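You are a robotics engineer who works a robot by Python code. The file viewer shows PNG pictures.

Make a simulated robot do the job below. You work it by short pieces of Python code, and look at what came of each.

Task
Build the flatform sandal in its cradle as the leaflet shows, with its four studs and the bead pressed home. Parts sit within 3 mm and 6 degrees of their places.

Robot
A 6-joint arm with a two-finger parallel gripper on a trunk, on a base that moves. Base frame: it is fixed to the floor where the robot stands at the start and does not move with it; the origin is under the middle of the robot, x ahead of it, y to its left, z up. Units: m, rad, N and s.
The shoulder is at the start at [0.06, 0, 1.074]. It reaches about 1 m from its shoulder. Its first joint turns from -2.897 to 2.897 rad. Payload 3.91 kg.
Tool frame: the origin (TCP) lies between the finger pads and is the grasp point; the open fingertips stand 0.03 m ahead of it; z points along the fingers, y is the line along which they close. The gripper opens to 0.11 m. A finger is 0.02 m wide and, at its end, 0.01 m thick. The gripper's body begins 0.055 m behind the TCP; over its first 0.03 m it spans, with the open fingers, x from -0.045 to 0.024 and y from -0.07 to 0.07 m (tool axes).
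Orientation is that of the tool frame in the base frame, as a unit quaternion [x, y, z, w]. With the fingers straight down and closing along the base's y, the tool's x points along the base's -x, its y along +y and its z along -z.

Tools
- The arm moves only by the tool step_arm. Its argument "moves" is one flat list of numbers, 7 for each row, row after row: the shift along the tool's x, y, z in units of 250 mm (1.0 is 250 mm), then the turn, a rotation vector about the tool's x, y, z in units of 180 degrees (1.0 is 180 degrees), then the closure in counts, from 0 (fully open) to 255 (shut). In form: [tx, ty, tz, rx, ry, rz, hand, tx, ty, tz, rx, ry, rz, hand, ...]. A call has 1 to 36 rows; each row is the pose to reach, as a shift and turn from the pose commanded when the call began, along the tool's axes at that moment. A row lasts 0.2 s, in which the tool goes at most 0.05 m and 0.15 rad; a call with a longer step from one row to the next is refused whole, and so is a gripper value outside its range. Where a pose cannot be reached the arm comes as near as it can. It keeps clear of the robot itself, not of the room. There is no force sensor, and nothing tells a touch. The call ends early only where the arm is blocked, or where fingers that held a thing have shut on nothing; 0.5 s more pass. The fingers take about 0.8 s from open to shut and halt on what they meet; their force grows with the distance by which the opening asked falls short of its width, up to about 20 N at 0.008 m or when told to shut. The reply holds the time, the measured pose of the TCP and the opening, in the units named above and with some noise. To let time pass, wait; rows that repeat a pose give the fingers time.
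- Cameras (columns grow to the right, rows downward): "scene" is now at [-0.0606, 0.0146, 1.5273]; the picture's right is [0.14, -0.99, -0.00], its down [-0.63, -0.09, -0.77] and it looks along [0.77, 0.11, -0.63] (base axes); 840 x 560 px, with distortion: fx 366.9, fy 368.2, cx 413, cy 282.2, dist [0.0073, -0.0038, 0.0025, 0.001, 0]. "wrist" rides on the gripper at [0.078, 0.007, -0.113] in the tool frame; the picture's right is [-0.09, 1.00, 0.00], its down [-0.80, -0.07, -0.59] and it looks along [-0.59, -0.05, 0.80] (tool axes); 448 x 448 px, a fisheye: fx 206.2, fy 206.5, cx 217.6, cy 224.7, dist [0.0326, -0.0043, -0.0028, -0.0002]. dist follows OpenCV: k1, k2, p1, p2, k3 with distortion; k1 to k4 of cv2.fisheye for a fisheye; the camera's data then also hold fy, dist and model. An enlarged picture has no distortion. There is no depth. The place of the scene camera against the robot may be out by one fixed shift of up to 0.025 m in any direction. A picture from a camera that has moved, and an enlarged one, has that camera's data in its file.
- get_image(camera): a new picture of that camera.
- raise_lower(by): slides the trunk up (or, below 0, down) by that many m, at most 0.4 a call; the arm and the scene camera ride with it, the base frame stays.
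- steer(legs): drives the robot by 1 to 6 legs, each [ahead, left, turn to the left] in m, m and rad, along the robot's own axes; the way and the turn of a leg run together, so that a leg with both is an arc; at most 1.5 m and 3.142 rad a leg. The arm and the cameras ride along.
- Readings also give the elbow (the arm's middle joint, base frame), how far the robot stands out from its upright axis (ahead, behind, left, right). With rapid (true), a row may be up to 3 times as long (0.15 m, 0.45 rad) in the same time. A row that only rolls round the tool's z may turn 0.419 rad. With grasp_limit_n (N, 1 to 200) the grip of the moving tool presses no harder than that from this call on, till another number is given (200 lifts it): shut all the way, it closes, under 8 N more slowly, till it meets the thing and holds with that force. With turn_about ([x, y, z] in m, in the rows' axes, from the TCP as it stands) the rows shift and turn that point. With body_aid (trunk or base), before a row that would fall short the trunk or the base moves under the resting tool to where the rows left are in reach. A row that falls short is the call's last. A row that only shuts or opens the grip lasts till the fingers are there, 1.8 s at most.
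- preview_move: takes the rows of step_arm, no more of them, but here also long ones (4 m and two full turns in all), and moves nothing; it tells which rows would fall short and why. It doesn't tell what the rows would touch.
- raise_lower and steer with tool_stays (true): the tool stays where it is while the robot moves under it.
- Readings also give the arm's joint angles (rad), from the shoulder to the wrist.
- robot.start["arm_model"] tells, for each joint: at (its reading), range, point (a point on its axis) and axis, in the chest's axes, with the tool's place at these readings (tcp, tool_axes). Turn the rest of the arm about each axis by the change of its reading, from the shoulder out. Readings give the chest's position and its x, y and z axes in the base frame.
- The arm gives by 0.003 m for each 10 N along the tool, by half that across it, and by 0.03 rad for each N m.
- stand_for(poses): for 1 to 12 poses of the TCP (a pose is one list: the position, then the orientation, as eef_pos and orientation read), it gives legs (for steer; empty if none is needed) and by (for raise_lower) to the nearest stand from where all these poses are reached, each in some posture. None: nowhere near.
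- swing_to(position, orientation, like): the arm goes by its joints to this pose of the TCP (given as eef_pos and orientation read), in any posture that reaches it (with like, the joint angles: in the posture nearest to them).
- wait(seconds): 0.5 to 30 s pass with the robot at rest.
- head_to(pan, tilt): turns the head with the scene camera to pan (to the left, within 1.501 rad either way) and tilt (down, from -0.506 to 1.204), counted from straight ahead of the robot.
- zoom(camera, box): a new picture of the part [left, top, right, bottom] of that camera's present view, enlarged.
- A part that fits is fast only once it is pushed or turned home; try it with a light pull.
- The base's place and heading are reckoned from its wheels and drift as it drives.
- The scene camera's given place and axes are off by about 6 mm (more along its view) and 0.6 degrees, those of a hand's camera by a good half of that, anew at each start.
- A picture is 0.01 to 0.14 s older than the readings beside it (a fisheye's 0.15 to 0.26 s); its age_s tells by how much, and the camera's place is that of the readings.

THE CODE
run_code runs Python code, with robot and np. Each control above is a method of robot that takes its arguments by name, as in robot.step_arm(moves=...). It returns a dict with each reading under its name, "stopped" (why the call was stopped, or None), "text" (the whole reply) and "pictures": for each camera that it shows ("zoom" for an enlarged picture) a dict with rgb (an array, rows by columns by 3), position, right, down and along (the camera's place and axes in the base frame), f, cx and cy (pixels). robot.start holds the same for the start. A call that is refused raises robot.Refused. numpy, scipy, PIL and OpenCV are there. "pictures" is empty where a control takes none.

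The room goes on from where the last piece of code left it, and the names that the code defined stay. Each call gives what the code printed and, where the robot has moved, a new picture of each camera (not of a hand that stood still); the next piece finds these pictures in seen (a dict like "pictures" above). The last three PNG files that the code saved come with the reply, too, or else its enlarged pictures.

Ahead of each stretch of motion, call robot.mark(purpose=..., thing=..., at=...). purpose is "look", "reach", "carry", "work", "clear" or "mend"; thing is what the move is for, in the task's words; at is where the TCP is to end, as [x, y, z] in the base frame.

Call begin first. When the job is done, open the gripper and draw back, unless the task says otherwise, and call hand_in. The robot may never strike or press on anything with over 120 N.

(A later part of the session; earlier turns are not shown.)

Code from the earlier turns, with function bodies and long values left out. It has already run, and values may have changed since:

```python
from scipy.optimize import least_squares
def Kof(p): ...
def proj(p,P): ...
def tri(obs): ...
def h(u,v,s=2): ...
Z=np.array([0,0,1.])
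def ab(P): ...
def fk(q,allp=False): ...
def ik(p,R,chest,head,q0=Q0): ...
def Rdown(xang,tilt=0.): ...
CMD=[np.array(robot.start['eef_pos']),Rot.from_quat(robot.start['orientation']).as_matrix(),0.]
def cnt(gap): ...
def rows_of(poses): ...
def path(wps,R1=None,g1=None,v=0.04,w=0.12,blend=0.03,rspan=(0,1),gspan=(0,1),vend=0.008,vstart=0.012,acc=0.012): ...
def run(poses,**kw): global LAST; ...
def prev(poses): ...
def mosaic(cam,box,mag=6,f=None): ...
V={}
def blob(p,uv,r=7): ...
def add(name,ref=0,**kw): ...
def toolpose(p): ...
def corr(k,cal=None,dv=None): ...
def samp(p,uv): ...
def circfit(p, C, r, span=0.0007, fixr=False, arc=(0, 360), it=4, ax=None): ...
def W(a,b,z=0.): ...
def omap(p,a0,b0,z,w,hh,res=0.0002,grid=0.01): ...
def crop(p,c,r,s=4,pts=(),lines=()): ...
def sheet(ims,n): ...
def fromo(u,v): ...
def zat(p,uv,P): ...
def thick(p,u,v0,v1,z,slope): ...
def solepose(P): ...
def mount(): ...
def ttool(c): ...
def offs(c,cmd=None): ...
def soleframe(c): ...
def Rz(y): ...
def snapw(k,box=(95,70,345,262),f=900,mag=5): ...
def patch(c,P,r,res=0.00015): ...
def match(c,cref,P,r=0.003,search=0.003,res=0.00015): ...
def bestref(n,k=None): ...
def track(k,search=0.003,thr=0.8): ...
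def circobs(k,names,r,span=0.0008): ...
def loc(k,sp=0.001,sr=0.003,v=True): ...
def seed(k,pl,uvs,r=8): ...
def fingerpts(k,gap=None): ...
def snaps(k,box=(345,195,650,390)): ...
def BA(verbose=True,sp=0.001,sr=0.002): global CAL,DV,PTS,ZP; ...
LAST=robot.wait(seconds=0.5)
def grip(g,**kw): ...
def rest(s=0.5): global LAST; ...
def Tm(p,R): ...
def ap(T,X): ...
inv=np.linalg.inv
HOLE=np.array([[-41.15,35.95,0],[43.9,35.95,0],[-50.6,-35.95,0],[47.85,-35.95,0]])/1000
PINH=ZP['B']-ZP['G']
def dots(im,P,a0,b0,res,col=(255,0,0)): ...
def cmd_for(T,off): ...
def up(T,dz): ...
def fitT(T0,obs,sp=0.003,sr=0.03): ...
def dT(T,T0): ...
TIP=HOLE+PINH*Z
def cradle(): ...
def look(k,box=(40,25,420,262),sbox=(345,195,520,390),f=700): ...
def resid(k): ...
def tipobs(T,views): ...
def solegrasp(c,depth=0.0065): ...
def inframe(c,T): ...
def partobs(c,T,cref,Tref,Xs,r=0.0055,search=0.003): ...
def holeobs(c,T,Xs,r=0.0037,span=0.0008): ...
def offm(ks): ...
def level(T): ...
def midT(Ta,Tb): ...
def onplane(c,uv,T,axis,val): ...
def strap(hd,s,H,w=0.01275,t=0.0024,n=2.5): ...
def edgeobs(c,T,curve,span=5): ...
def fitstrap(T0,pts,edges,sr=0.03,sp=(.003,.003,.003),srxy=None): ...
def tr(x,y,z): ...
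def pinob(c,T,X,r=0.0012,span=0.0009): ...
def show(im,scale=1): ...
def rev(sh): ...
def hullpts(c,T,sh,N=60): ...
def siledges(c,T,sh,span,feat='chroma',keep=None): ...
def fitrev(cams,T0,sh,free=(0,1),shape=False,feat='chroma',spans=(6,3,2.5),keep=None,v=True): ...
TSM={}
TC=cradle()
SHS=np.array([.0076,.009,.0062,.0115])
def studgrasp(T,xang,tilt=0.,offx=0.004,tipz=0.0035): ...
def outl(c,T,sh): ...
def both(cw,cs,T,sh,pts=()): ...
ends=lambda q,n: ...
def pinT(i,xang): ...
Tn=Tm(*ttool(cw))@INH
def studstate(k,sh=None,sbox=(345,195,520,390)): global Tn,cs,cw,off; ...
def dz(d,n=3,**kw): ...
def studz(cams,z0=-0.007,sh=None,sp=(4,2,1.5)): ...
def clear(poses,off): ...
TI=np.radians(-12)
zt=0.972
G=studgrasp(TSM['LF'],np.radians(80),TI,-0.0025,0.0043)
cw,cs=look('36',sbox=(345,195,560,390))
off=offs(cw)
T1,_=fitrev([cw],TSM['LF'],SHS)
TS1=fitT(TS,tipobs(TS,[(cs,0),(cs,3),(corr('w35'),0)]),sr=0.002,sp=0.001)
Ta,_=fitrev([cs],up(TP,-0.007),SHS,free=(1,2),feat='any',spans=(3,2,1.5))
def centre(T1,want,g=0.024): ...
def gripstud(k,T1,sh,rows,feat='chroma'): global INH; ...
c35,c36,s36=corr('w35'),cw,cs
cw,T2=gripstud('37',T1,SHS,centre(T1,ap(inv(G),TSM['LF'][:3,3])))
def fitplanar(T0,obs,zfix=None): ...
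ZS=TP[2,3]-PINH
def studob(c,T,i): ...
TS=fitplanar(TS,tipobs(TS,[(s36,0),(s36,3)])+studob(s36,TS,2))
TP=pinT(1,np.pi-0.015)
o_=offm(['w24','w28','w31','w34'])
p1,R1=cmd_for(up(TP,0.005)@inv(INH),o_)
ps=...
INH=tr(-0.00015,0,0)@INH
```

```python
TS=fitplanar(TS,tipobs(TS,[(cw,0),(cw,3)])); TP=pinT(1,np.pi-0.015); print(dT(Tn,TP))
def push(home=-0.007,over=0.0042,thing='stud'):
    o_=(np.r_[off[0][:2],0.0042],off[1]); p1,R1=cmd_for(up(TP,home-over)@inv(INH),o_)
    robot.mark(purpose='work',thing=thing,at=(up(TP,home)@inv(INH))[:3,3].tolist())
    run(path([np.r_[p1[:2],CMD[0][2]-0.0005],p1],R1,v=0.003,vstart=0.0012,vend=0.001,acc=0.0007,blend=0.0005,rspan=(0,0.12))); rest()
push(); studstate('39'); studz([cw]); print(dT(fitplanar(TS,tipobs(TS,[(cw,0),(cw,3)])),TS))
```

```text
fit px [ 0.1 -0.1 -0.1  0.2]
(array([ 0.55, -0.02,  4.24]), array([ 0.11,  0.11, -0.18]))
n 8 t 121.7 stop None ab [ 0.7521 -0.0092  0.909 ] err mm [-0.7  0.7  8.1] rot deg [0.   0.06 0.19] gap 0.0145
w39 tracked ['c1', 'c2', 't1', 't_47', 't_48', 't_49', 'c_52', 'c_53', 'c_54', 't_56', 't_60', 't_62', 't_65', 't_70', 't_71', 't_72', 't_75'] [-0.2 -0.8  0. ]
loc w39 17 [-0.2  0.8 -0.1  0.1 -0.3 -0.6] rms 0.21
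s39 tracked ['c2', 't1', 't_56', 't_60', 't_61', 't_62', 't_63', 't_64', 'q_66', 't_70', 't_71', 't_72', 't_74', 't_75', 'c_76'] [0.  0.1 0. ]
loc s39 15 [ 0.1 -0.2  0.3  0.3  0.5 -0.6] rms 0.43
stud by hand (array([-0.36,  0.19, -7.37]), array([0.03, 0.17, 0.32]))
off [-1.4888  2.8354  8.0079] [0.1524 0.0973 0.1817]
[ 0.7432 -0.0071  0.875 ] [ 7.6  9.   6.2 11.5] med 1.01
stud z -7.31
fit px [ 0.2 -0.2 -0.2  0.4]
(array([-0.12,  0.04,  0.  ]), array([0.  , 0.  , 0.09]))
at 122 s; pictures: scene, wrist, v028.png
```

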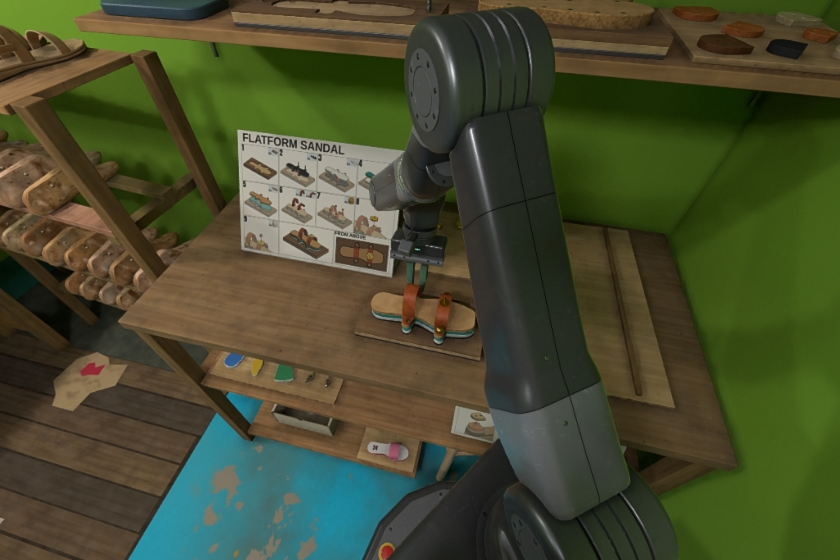

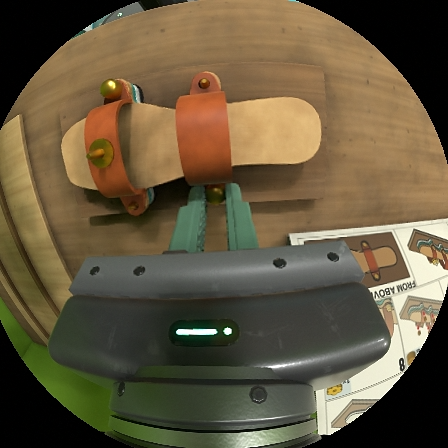

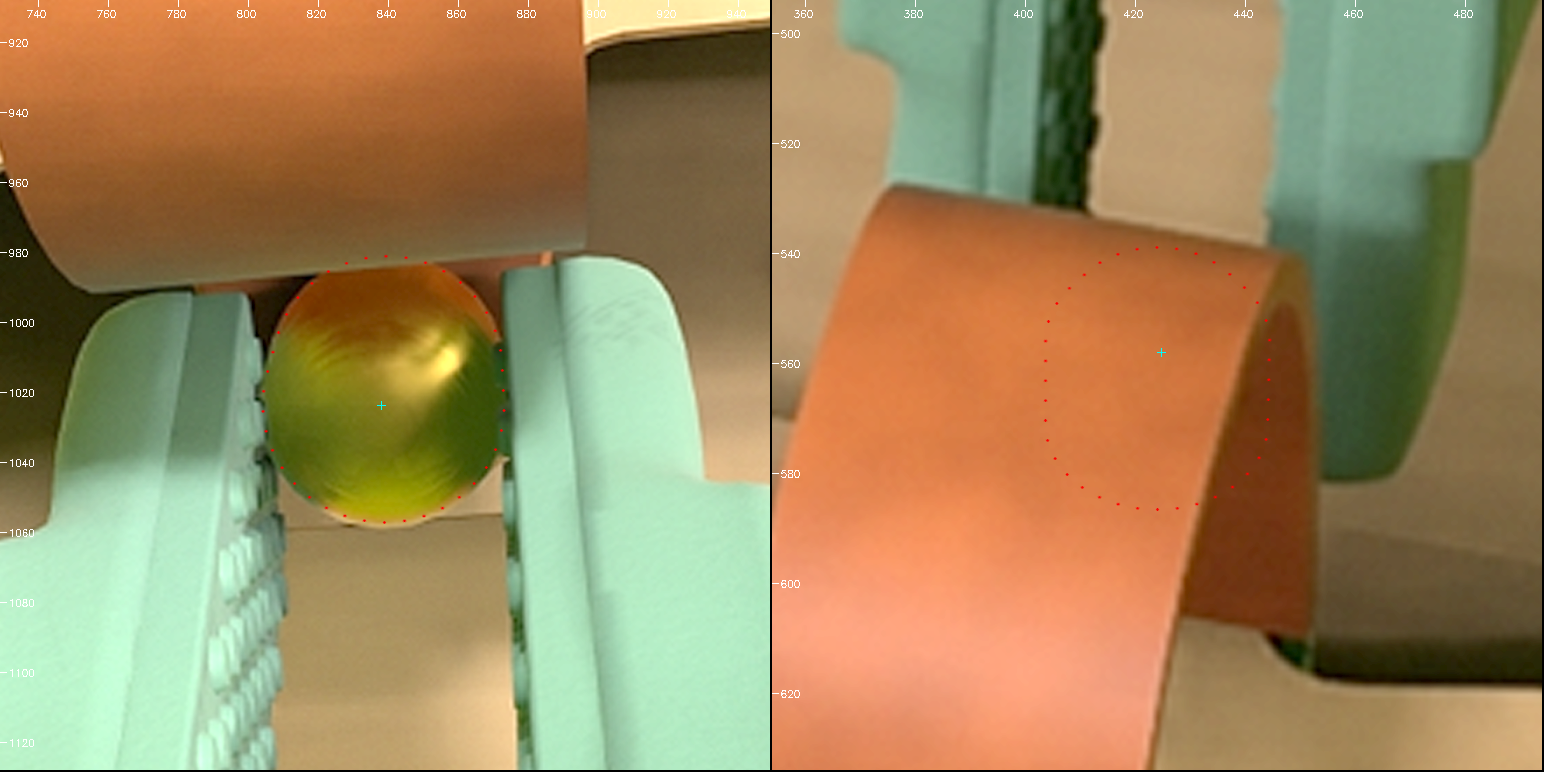

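```python
def pull(k,thing='stud',lift=0.0022,sh=None):
    load=max(off[0][2]-0.0043,0.0005)
    robot.mark(purpose='work',thing=thing,at=(ttool(cw)[0]+lift*Z).tolist())
    dz(load,2); dz(lift,2,grasp_limit_n=3); rest(); studstate(k,sh)
pull('40'); studz([cw],-0.0055)
T3=fitT(TS,tipobs(TS,[(cw,0),(cw,3),(cs,0),(cs,3)]),sr=0.02); print(np.round(ab(ap(T3,TIP)-ap(TS,TIP))*1000,2))
show(sheet([crop(V[k],(720,1010),(220,90),4) for k in('w39','w40')],1))
```

```text
n 2 t 122.7 stop None ab [ 0.7521 -0.0092  0.909 ] err mm [-0.7  0.7  4.4] rot deg [0.11 0.09 0.18] gap 0.0145
n 2 t 123.7 stop None ab [ 0.7514 -0.0088  0.9117] err mm [-1.4  1.1  4.9] rot deg [ 0.16 -0.15  0.16] gap 0.0151
w40 tracked ['c1', 'c2', 't1', 't_47', 't_48', 't_49', 'c_52', 'c_53', 'c_54', 't_56', 't_60', 't_62', 't_65', 't_70', 't_71', 't_72', 't_75'] [-0.3 -0.1  0. ]
loc w40 17 [ 0.4  0.1 -0.7  0.1  1.  -0.4] rms 0.24
s40 tracked ['c2', 't1', 't_56', 't_60', 't_61', 't_62', 't_63', 't_64', 'q_66', 't_70', 't_71', 't_72', 't_74', 't_75', 'c_76'] [ 0.1 -0.   0. ]
loc s40 15 [-0.  -0.1  0.3  0.1  0.3 -0.3] rms 0.22
stud by hand (array([-0.59,  0.06, -5.44]), array([-0.03, -0.18,  0.28]))
off [-1.9257  2.7353  4.0792] [ 0.0906 -0.25    0.1422]
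[ 0.7432 -0.0071  0.8761] [ 7.6  9.   6.2 11.5] med 0.48
stud z -6.16
fit px [-0.2  0.1 -0.  -0.2 -0.2 -0.1 -0.2 -0.2]
[[-0.46  0.08  0.33]
 [-0.47 -0.12  1.  ]
 [-0.63  0.1   0.65]
 [-0.64 -0.12  1.42]]
at 124 s; pictures: scene, wrist, v029.png, v030.png
```

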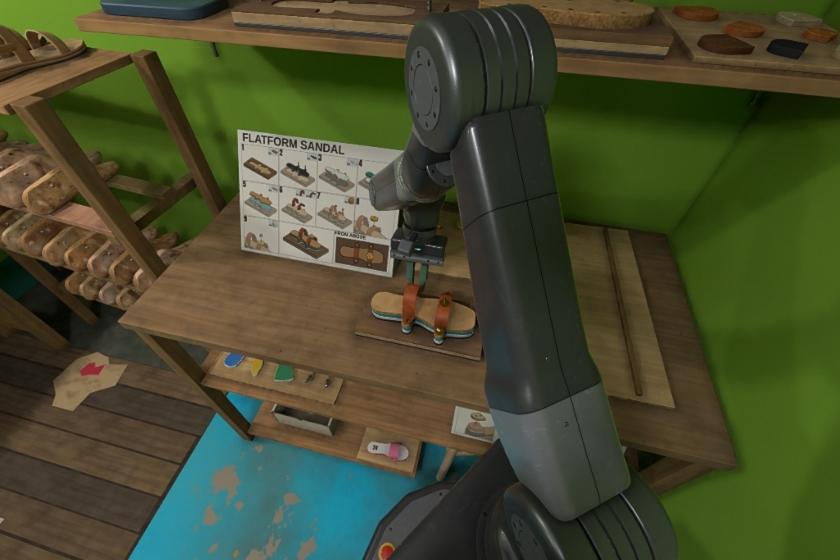

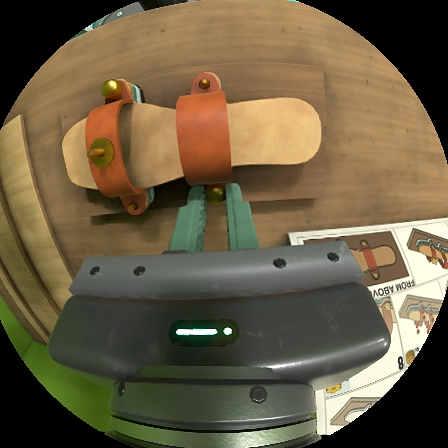

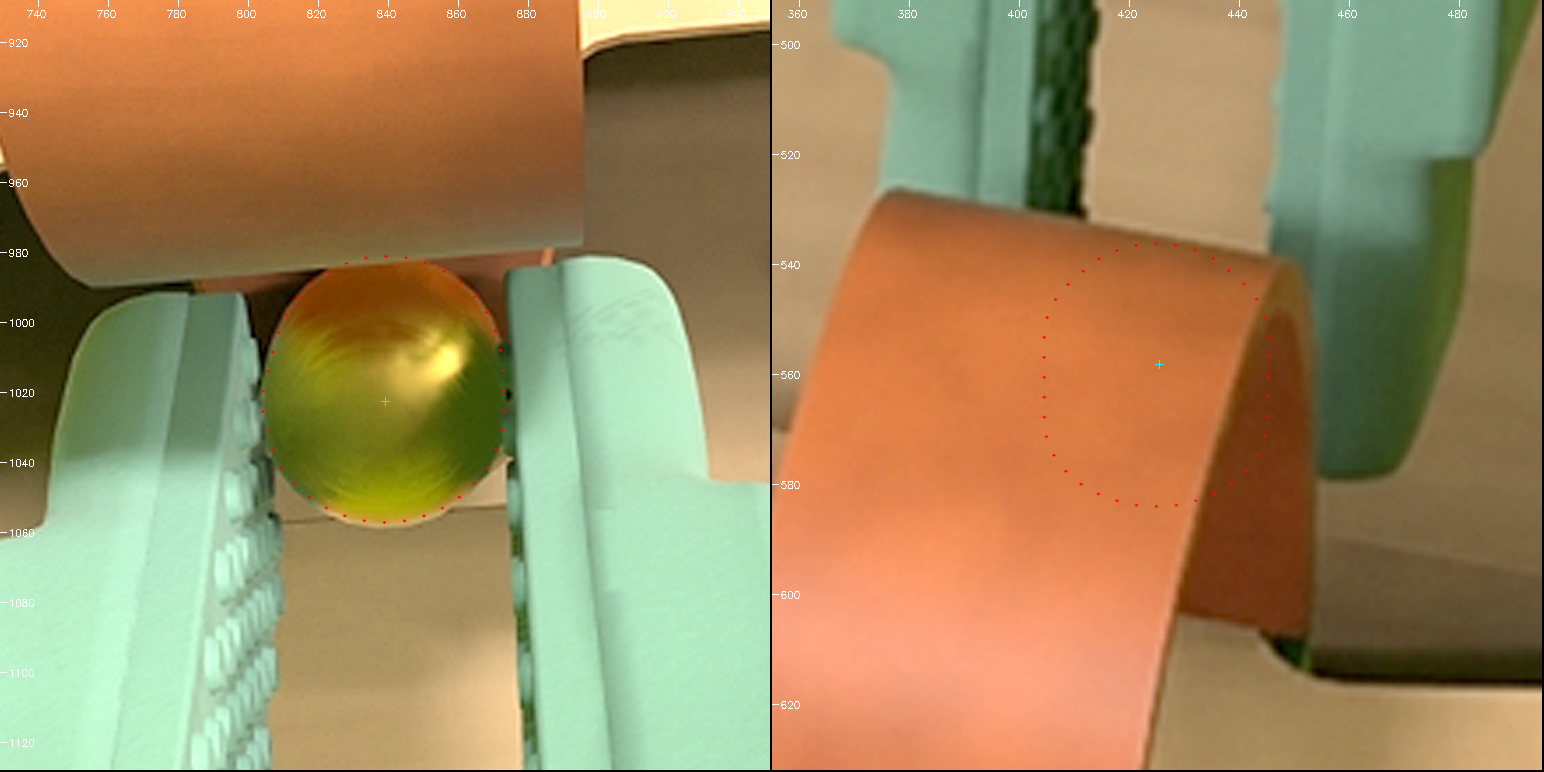

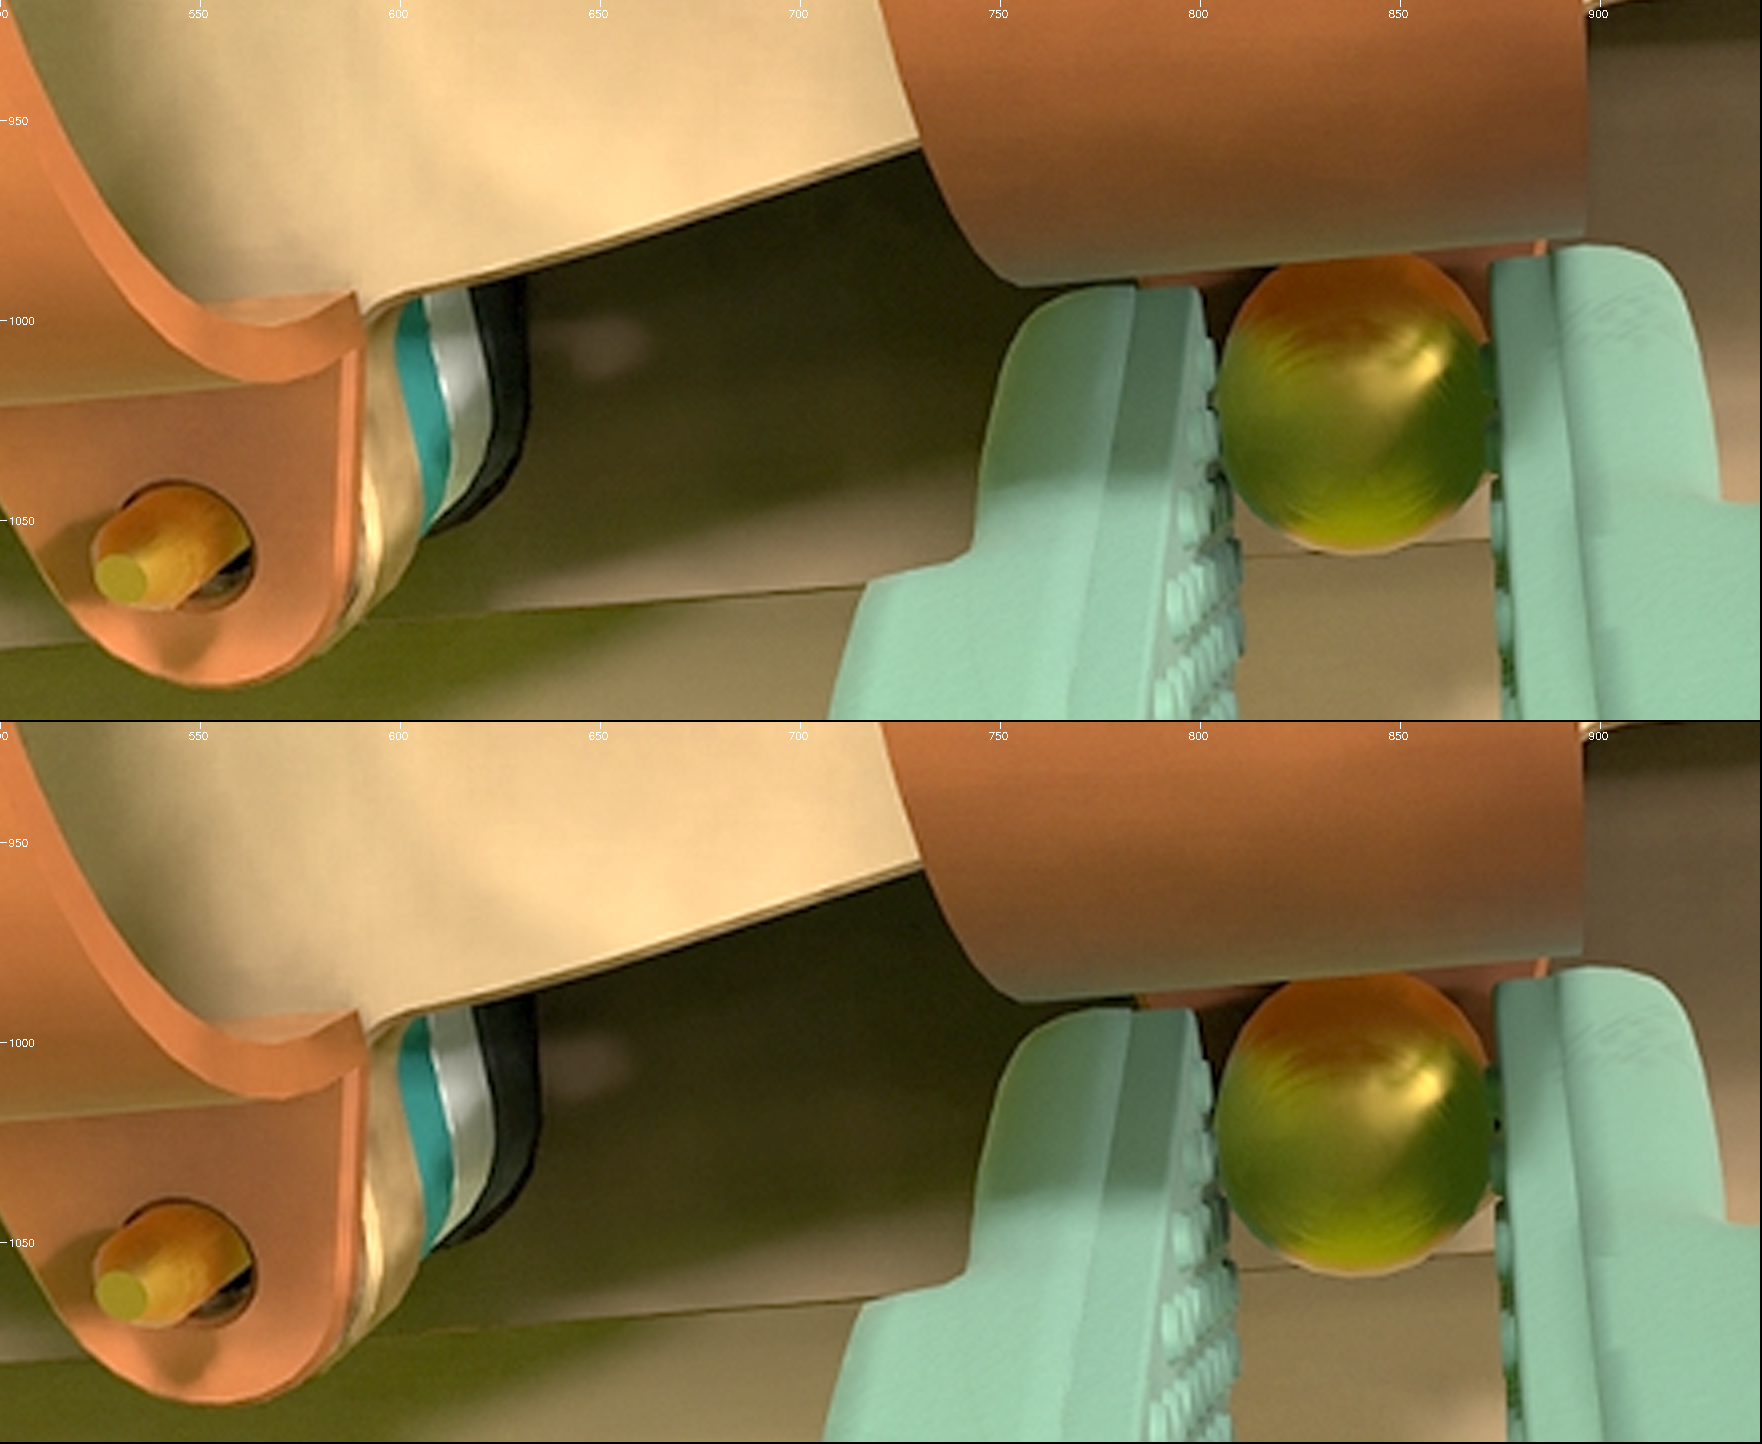

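```python
def letgo(thing='stud',down=0.0018,g=0.028):
    robot.mark(purpose='clear',thing=thing,at=(ttool(cw)[0]-down*Z).tolist()); p=CMD[0]-down*Z
    run([(p,CMD[1],CMD[2]),(p,CMD[1],cnt(g))])
G=studgrasp(TSM['LN'],np.radians(105),TI,-0.0025,0.0046); o_=offm(['w36','w37','w29']); p1,R1=cmd_for(G,o_)
mk=lambda:path([CMD[0]+W(0.005,0,0.035),W(0.87,-0.055,0.935),W(0.97,-0.05,0.91),p1+0.03*Z,p1],R1,cnt(0.03),rspan=(0.12,0.88),gspan=(0.35,0.7),vend=0.004,vstart=0.008,blend=0.02,w=0.14)
ps=mk(); clear(ps,o_)
```

```text
least room (np.float64(0.022), 8, np.float64(0.0), np.float64(0.65), np.float64(1.28)) max ik err 0.0 min elbow 0.47 min j5 1.09
at 124 s; pictures: none, as the robot has not moved
```

```python
G=studgrasp(TSM['LN'],np.radians(95),TI,-0.0025,0.0046); p1,R1=cmd_for(G,o_)
mk=lambda:path([CMD[0]+W(0.005,0,0.035),W(0.87,-0.06,0.935),W(0.98,-0.06,0.905),p1+0.028*Z,p1],R1,cnt(0.03),rspan=(0.12,0.88),gspan=(0.35,0.7),vend=0.004,vstart=0.008,blend=0.02,w=0.14)
letgo(); ps=mk(); clear(ps,o_)
robot.mark(purpose='reach',thing='stud',at=G[:3,3].tolist())
run(ps); rest()
cw,cs=look('41',sbox=(345,195,560,390)); print(dT(Tm(*ttool(cw)),G)); off=offs(cw); print(ab(off[0])*1000,np.degrees(ab(off[1])))
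T1,_=fitrev([cw],TSM['LN'],SHS); want=ap(inv(G),TSM['LN'][:3,3]); print('in tool',ap(inv(Tm(*ttool(cw))),T1[:3,3]),want)
show(both(cw,cs,T1,SHS))
TS=fitplanar(TS,tipobs(TS,[(cs,0),(cs,3)])+studob(cs,TS,2)); print(dT(TS,TC))
```

```text
n 2 t 126.0 stop None ab [ 0.7508 -0.0083  0.9093] err mm [-1.9  1.6  4.3] rot deg [ 0.15 -0.15  0.05] gap 0.028
least room (np.float64(0.032), 8, np.float64(0.0), np.float64(0.68), np.float64(1.22)) max ik err 0.0 min elbow 0.52 min j5 1.08
n 16 t 129.7 stop None ab [ 1.0221 -0.0235  0.8624] err mm [-1.1  2.7  4.2] rot deg [ 0.04 -0.31  0.12] gap 0.0308
w41 tracked ['t_59', 'q_67', 'q_68', 'q_84'] [-1.3 -0.4  0. ]
loc w41 4 [ 0.3  0.3 -0.6  0.7 -1.4 -0.7] rms 0.34
s41 tracked ['c2', 't1', 't_56', 't_59', 't_60', 't_61', 't_62', 't_63', 't_64', 'q_66', 'q_67', 'q_68', 'q_69', 't_70', 't_71', 't_72', 't_74', 't_75', 'c_76', 'q_78', 'q_79', 'q_83', 'q_84', 'q_88'] [0.  0.1 0. ]
loc s41 24 [-0.1 -0.2 -0.2  0.3 -0.1 -0.2] rms 0.20
(array([0.16, 0.12, 0.08]), array([-0.13, -0.4 ,  0.02]))
[-0.6867  3.7509  4.2725] [-0.1304 -0.5539  0.0991]
[ 1.0221 -0.0139  0.8284] [ 7.6  9.   6.2 11.5] med 0.31
in tool [0.0013 0.0001 0.035 ] [0.0015 0.     0.035 ]
fit px [ 0.   0.4  0.2 -0.  -0.2 -0.3]
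(array([0.04, 0.37, 0.04]), array([0.  , 0.  , 0.18]))
at 130 s; pictures: scene, wrist, v031.png
```

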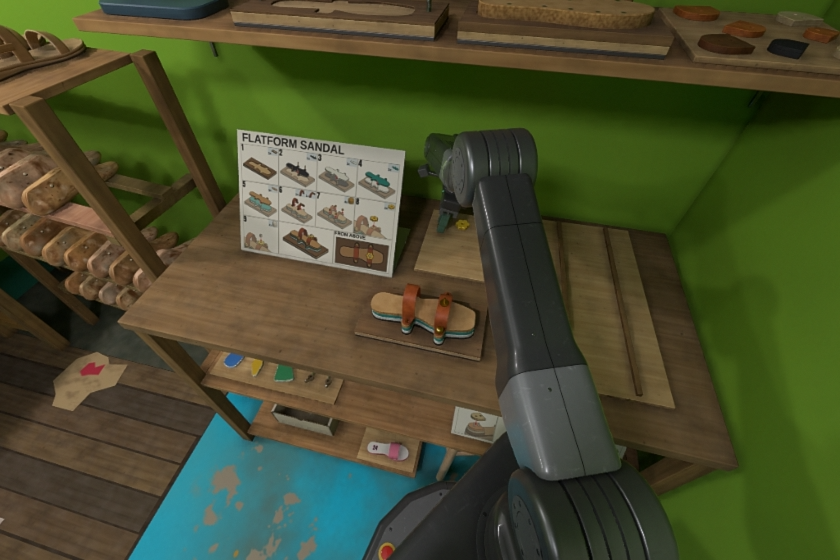

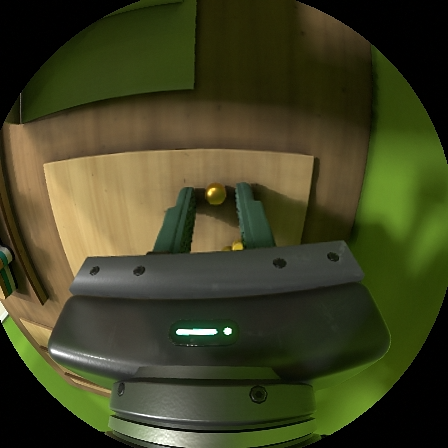

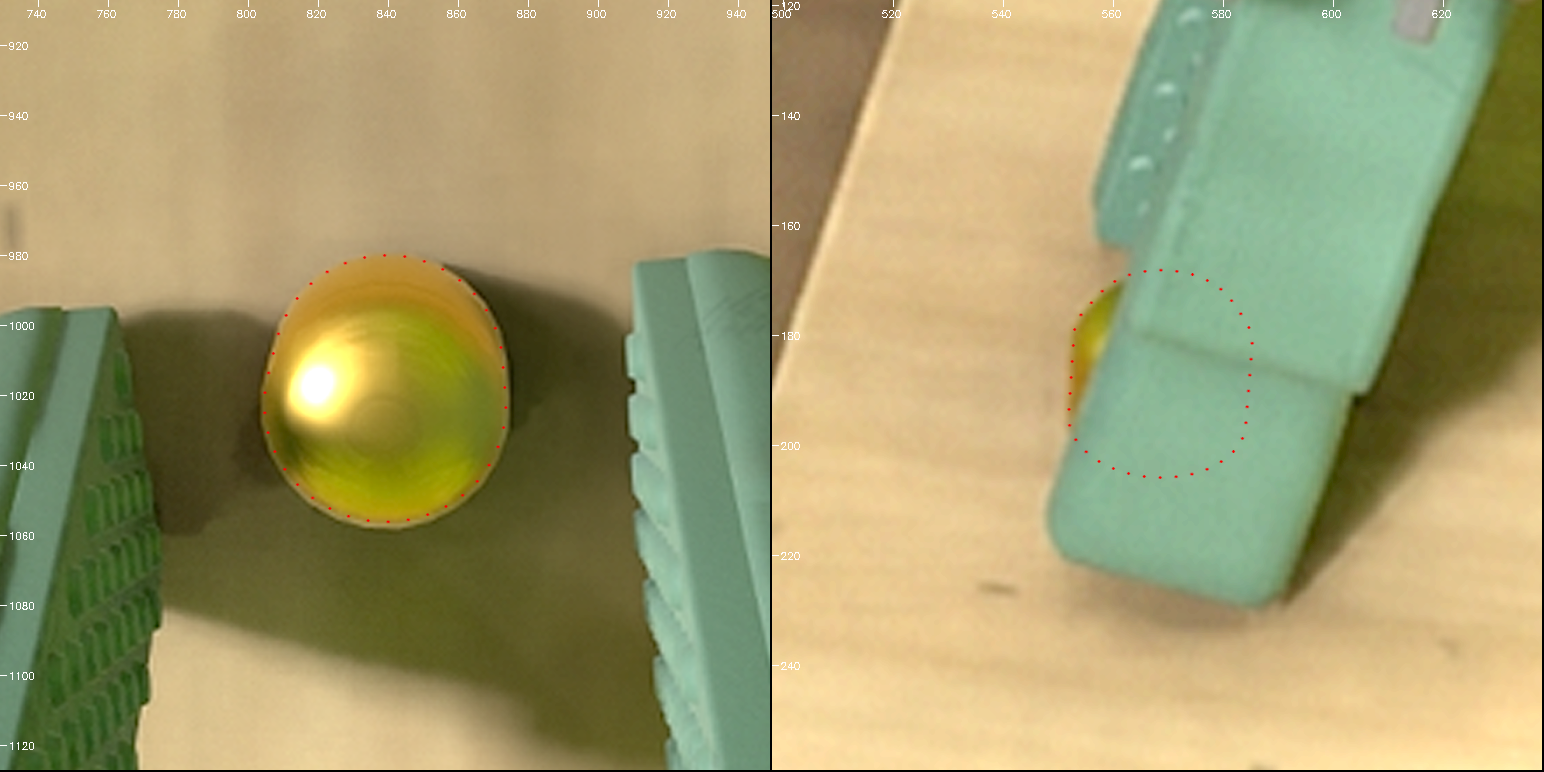

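```python
cw,T2=gripstud('42',T1,SHS,centre(T1,want)); INH=tr(-0.00012,0,0)@INH
assert 0.012<LAST['finger_gap']<0.017
TP=pinT(3,np.pi-0.015); o_=offm(['w38','w28','w40']); p1,R1=cmd_for(up(TP,0.005)@inv(INH),o_)
ps=path([CMD[0]+0.028*Z,W(0.98,-0.06,0.905),W(0.87,-0.08,0.94),p1+W(0.004,0,0.028),p1],R1,rspan=(0.12,0.85),vstart=0.008,vend=0.004,acc=0.01,blend=0.02,w=0.14); clear(ps,o_)
robot.mark(purpose='carry',thing='stud',at=(up(TP,-0.007)@inv(INH))[:3,3].tolist())
run(ps); rest(); studstate('43')
show(crop(cw,(980,800),(350,330),1.5,ap(TS,TIP)))
print(dT(fitplanar(TS,tipobs(TS,[(cw,0),(cs,0)])+studob(cs,TS,2)+studob(cw,TS,2)),TS))
```

```text
shift [ 0.116  -0.1319 -0.0572]
n 1 t 131.6 stop None ab [ 1.0229 -0.0228  0.8623] err mm [-0.3  3.3  4.1] rot deg [ 0.04 -0.31  0.12] gap 0.0149
w42 tracked ['t_59', 'q_67', 'q_68', 'q_78', 'q_79', 'q_84'] [-1.1 -0.4  0. ]
loc w42 6 [ 0.4  0.3 -0.9  0.6 -0.6 -0.2] rms 0.25
[ 1.0215 -0.0142  0.8284] [ 7.6  9.   6.2 11.5] med 0.33
in tool [ 0.0012 -0.0001  0.0352] gap 0.0149
least room (np.float64(0.034), 8, np.float64(0.0), np.float64(0.53), np.float64(1.25)) max ik err 0.0 min elbow 0.53 min j5 1.03
n 16 t 135.7 stop None ab [ 0.7559 -0.08    0.9214] err mm [-0.1  2.2  4.1] rot deg [-0.06  0.04  0.17] gap 0.0149
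w43 tracked ['c1', 'c2', 'c3', 't1', 'p1', 'p_41', 't_47', 't_48', 't_49', 'c_52', 'c_53', 't_56', 't_58', 't_59', 't_60', 't_62', 't_65', 't_70', 't_71', 't_72', 't_75'] [ 0.6 -0.1  0. ]
loc w43 21 [-0.6 -0.1 -0.5 -0.1 -0.4 -0. ] rms 0.26
s43 tracked ['c2', 't1', 't_56', 't_59', 't_60', 't_61', 't_62', 't_63', 't_64', 'q_68', 't_70', 't_71', 't_72', 't_74', 't_75', 'c_76', 'q_77', 'q_87'] [-0.  0.  0.]
loc s43 18 [ 0.  -0.3  0.1  0.4  0.1 -0.1] rms 0.28
stud by hand (array([0.42, 0.08, 5.64]), array([-0.08,  0.12, -0.09]))
off [-0.9005  2.9276  4.8304] [ 0.0434 -0.0379 -0.0379]
fit px [-0.2 -0.2 -0.  -0.5 -0.3 -1.  -0.1 -0.2]
(array([0.25, 0.02, 0.  ]), array([ 0.  ,  0.  , -0.01]))
at 136 s; pictures: scene, wrist, v032.png, v033.png, v034.png
```

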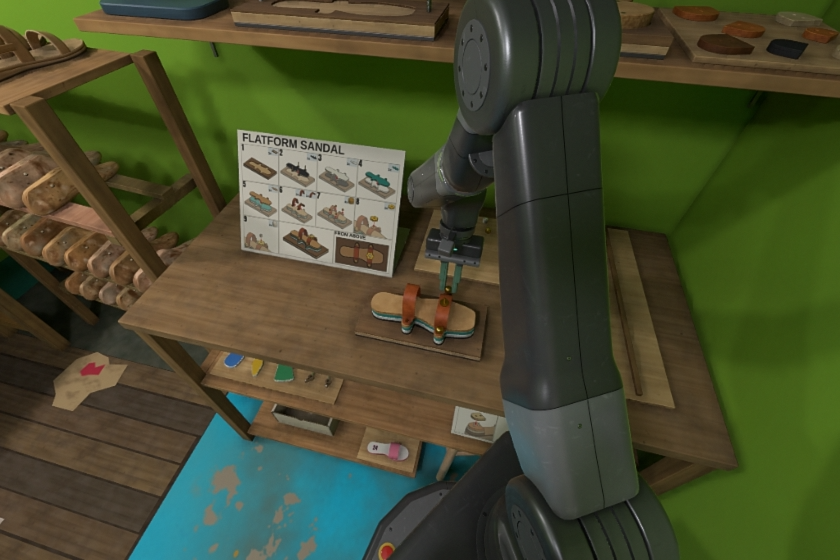

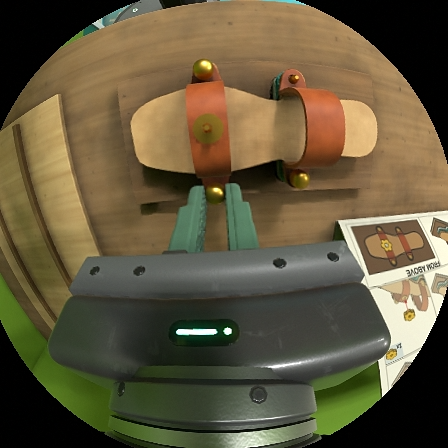

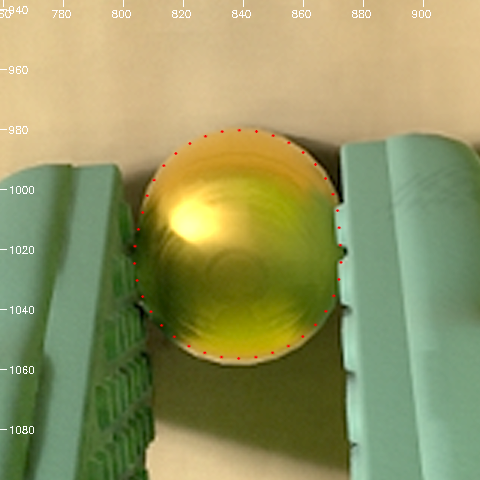

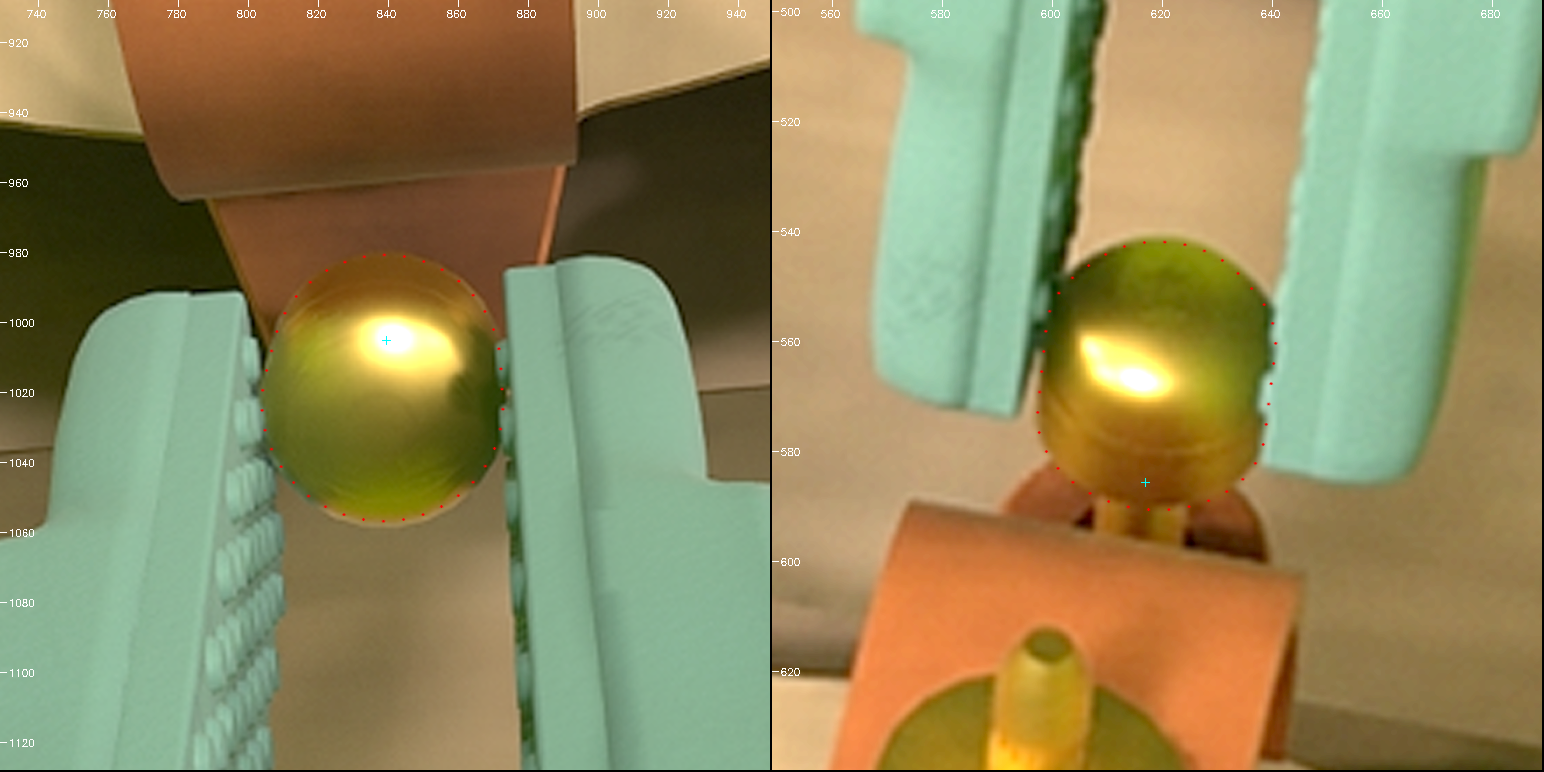

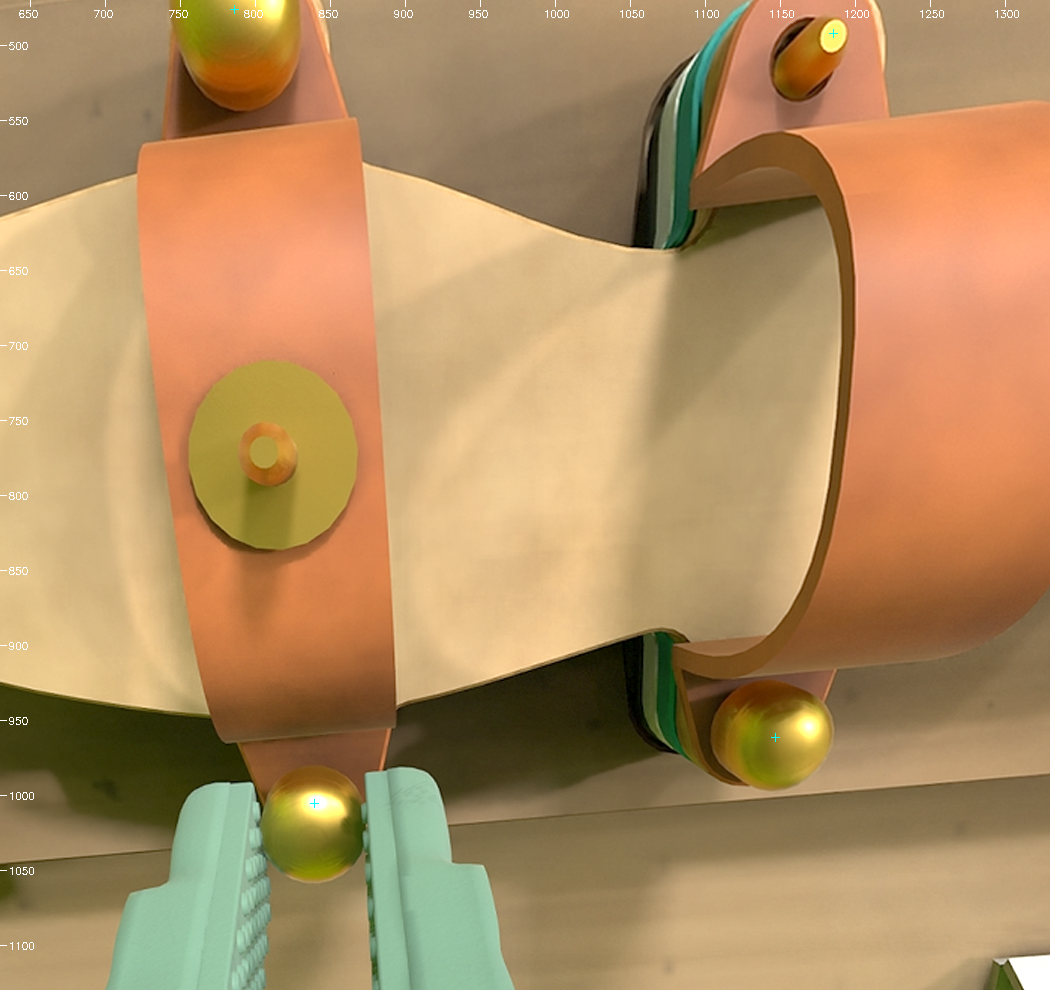

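```python
TS=TS@tr(0.00025,0,0); TP=pinT(3,np.pi-0.015)
def midpin(cams,P=None):
    P=ap(TS,HOLE[2:].mean(0)+[0,0,0.0267+0.0515]) if P is None else P
    for it in range(2):
        ob=[(c,proj(c,circfit(c,P,0.00135,0.0007 if it==0 else 0.0005,fixr=True)[0])[0]) for c in cams]; P,e=tri(ob)
    print('mid pin',ab(P),e); return P
PM0,e=tri([(cw,(805.7,770.7)),(cs,(599.2,615.3))]); print(ab(PM0),e); PM0=midpin([cw,cs],PM0)
push(); studstate('44'); PM1=midpin([cw,cs],PM0)
```

```text
[ 0.6978 -0.0781  0.9235] [0.0001, 0.0001]
mid pin [ 0.6977 -0.0781  0.9236] [0.0001, 0.0001]
n 8 t 138.0 stop None ab [ 0.7545 -0.0801  0.9077] err mm [-1.3  2.2  6.6] rot deg [-0.18  0.12  0.07] gap 0.0149
w44 tracked ['c1', 'c2', 'c3', 'p1', 'p_41', 't_47', 't_48', 't_49', 'c_52', 'c_53', 't_56', 't_58', 't_59', 't_60', 't_65', 't_71', 't_72'] [-1.5 -1.4  0. ]
loc w44 17 [ 0.5  1.6  0.2  1.3 -1.4 -0.3] rms 0.37
s44 tracked ['c2', 't1', 't_56', 't_59', 't_60', 't_61', 't_62', 't_63', 't_64', 't_70', 't_71', 't_72', 't_74', 't_75', 'c_76'] [ 0.1 -0.   0. ]
loc s44 15 [-0.  -0.2  0.3  0.3  0.4 -0.5] rms 0.33
stud by hand (array([ 0.06,  0.19, -8.  ]), array([-0.13,  0.12, -0.03]))
off [-0.7655  3.1908  7.3786] [-0.0911  0.087  -0.0716]
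mid pin [ 0.6976 -0.078   0.9238] [0.0001, 0.0001]
at 139 s; pictures: scene, wrist, v035.png
```

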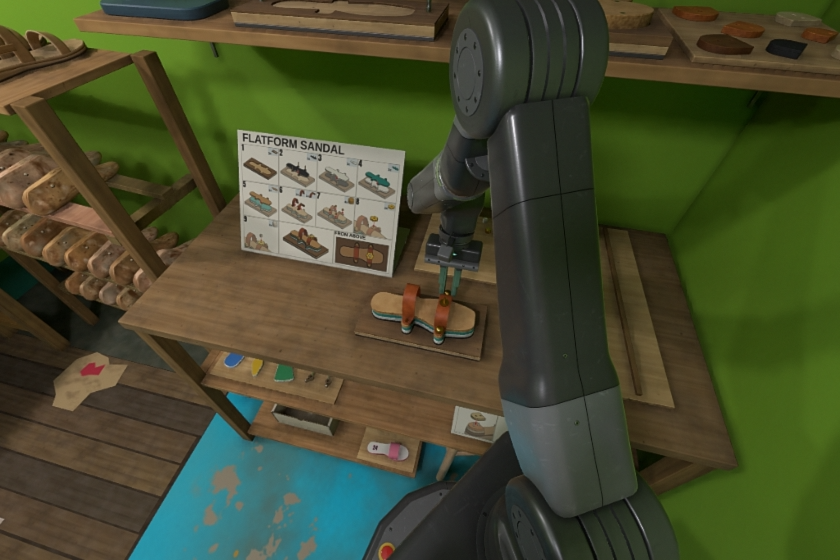

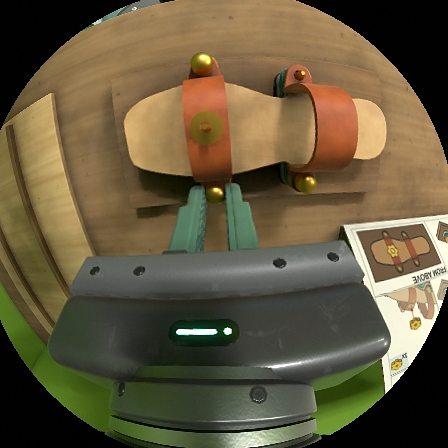

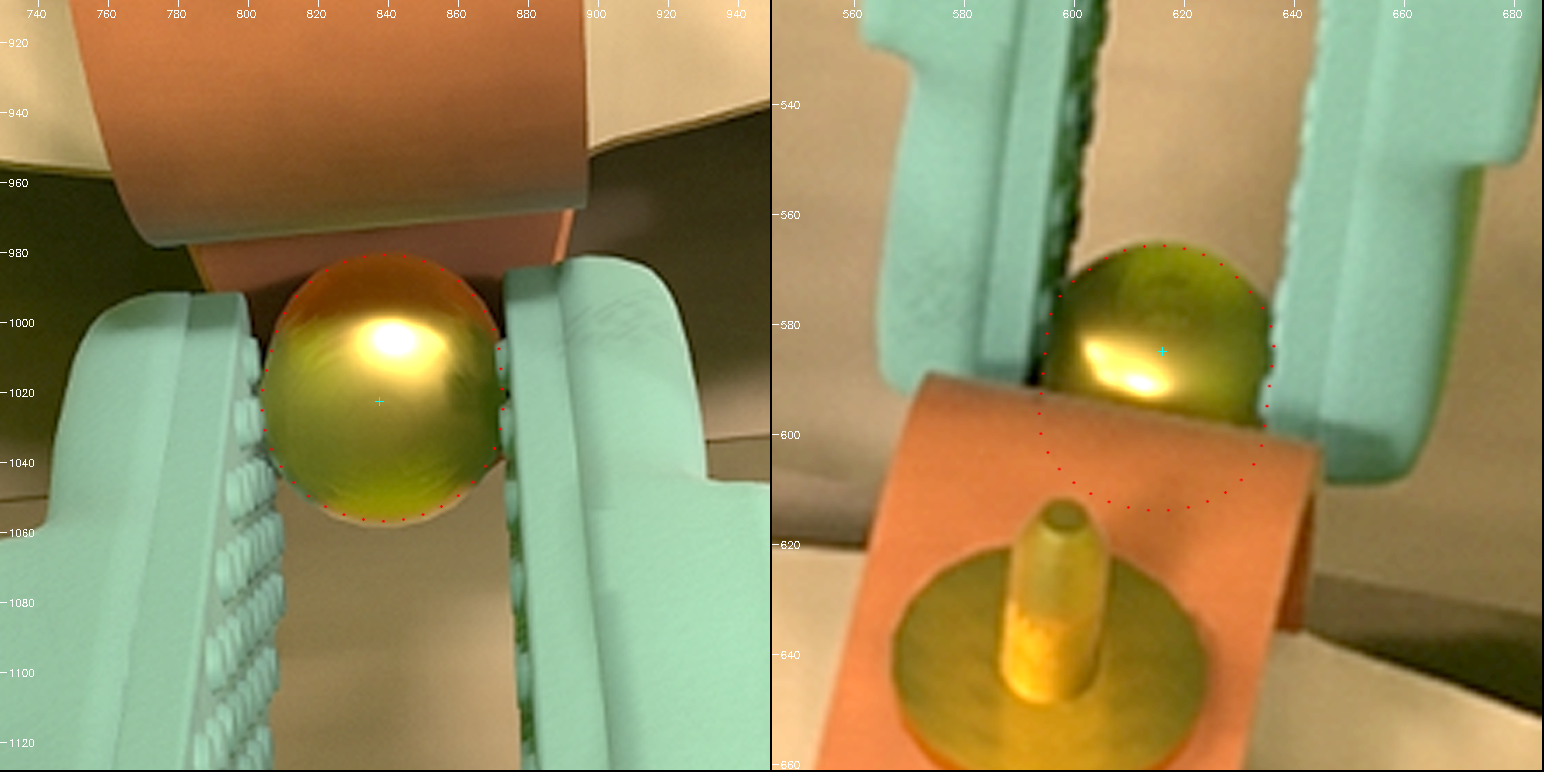

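```python
Tb=Tn.copy(); pull('45'); PM2=midpin([cw,cs],PM1+W(-0.0004,0,0.0008)); print('hand rose',ab(Tn[:3,3]-Tb[:3,3])*1000,'mid pin',ab(PM2-PM1)*1000)
show(sheet([crop(V[k],(600,620),(110,70),6) for k in('s44','s45')],1))
```

```text
n 2 t 139.1 stop None ab [ 0.7544 -0.0802  0.9077] err mm [-1.3  2.1  3.5] rot deg [-0.18  0.12  0.07] gap 0.0149
n 2 t 140.1 stop None ab [ 0.7538 -0.0815  0.9107] err mm [-1.9  0.9  4.3] rot deg [ 0.13 -0.28  0.06] gap 0.0155
w45 tracked ['c1', 'c2', 'c3', 'p1', 'p_41', 't_47', 't_48', 't_49', 'c_52', 'c_53', 't_58', 't_60', 't_65', 't_72'] [ 0.4 -0.   0. ]
loc w45 14 [ 0.2 -0.2  0.2 -0.   2.7 -0.2] rms 0.31
s45 tracked ['c2', 't1', 't_56', 't_59', 't_60', 't_61', 't_62', 't_63', 't_64', 't_70', 't_71', 't_72', 't_74', 't_75', 'c_76', 'q_85', 'q_87'] [0.1 0.1 0. ]
loc s45 17 [-0.4  0.1  0.3 -0.2 -0.1 -0.6] rms 0.23
stud by hand (array([-0.7 , -0.36, -5.64]), array([-0.02, -0.23, -0.07]))
off [-1.7356  2.5763  4.5136] [ 0.0206 -0.2676 -0.1068]
mid pin [ 0.6961 -0.0783  0.9248] [0.0, 0.0]
hand rose [-0.7583 -0.5429  2.3629] mid pin [-1.478  -0.2857  1.0177]
at 141 s; pictures: scene, wrist, v036.png, v037.png
```

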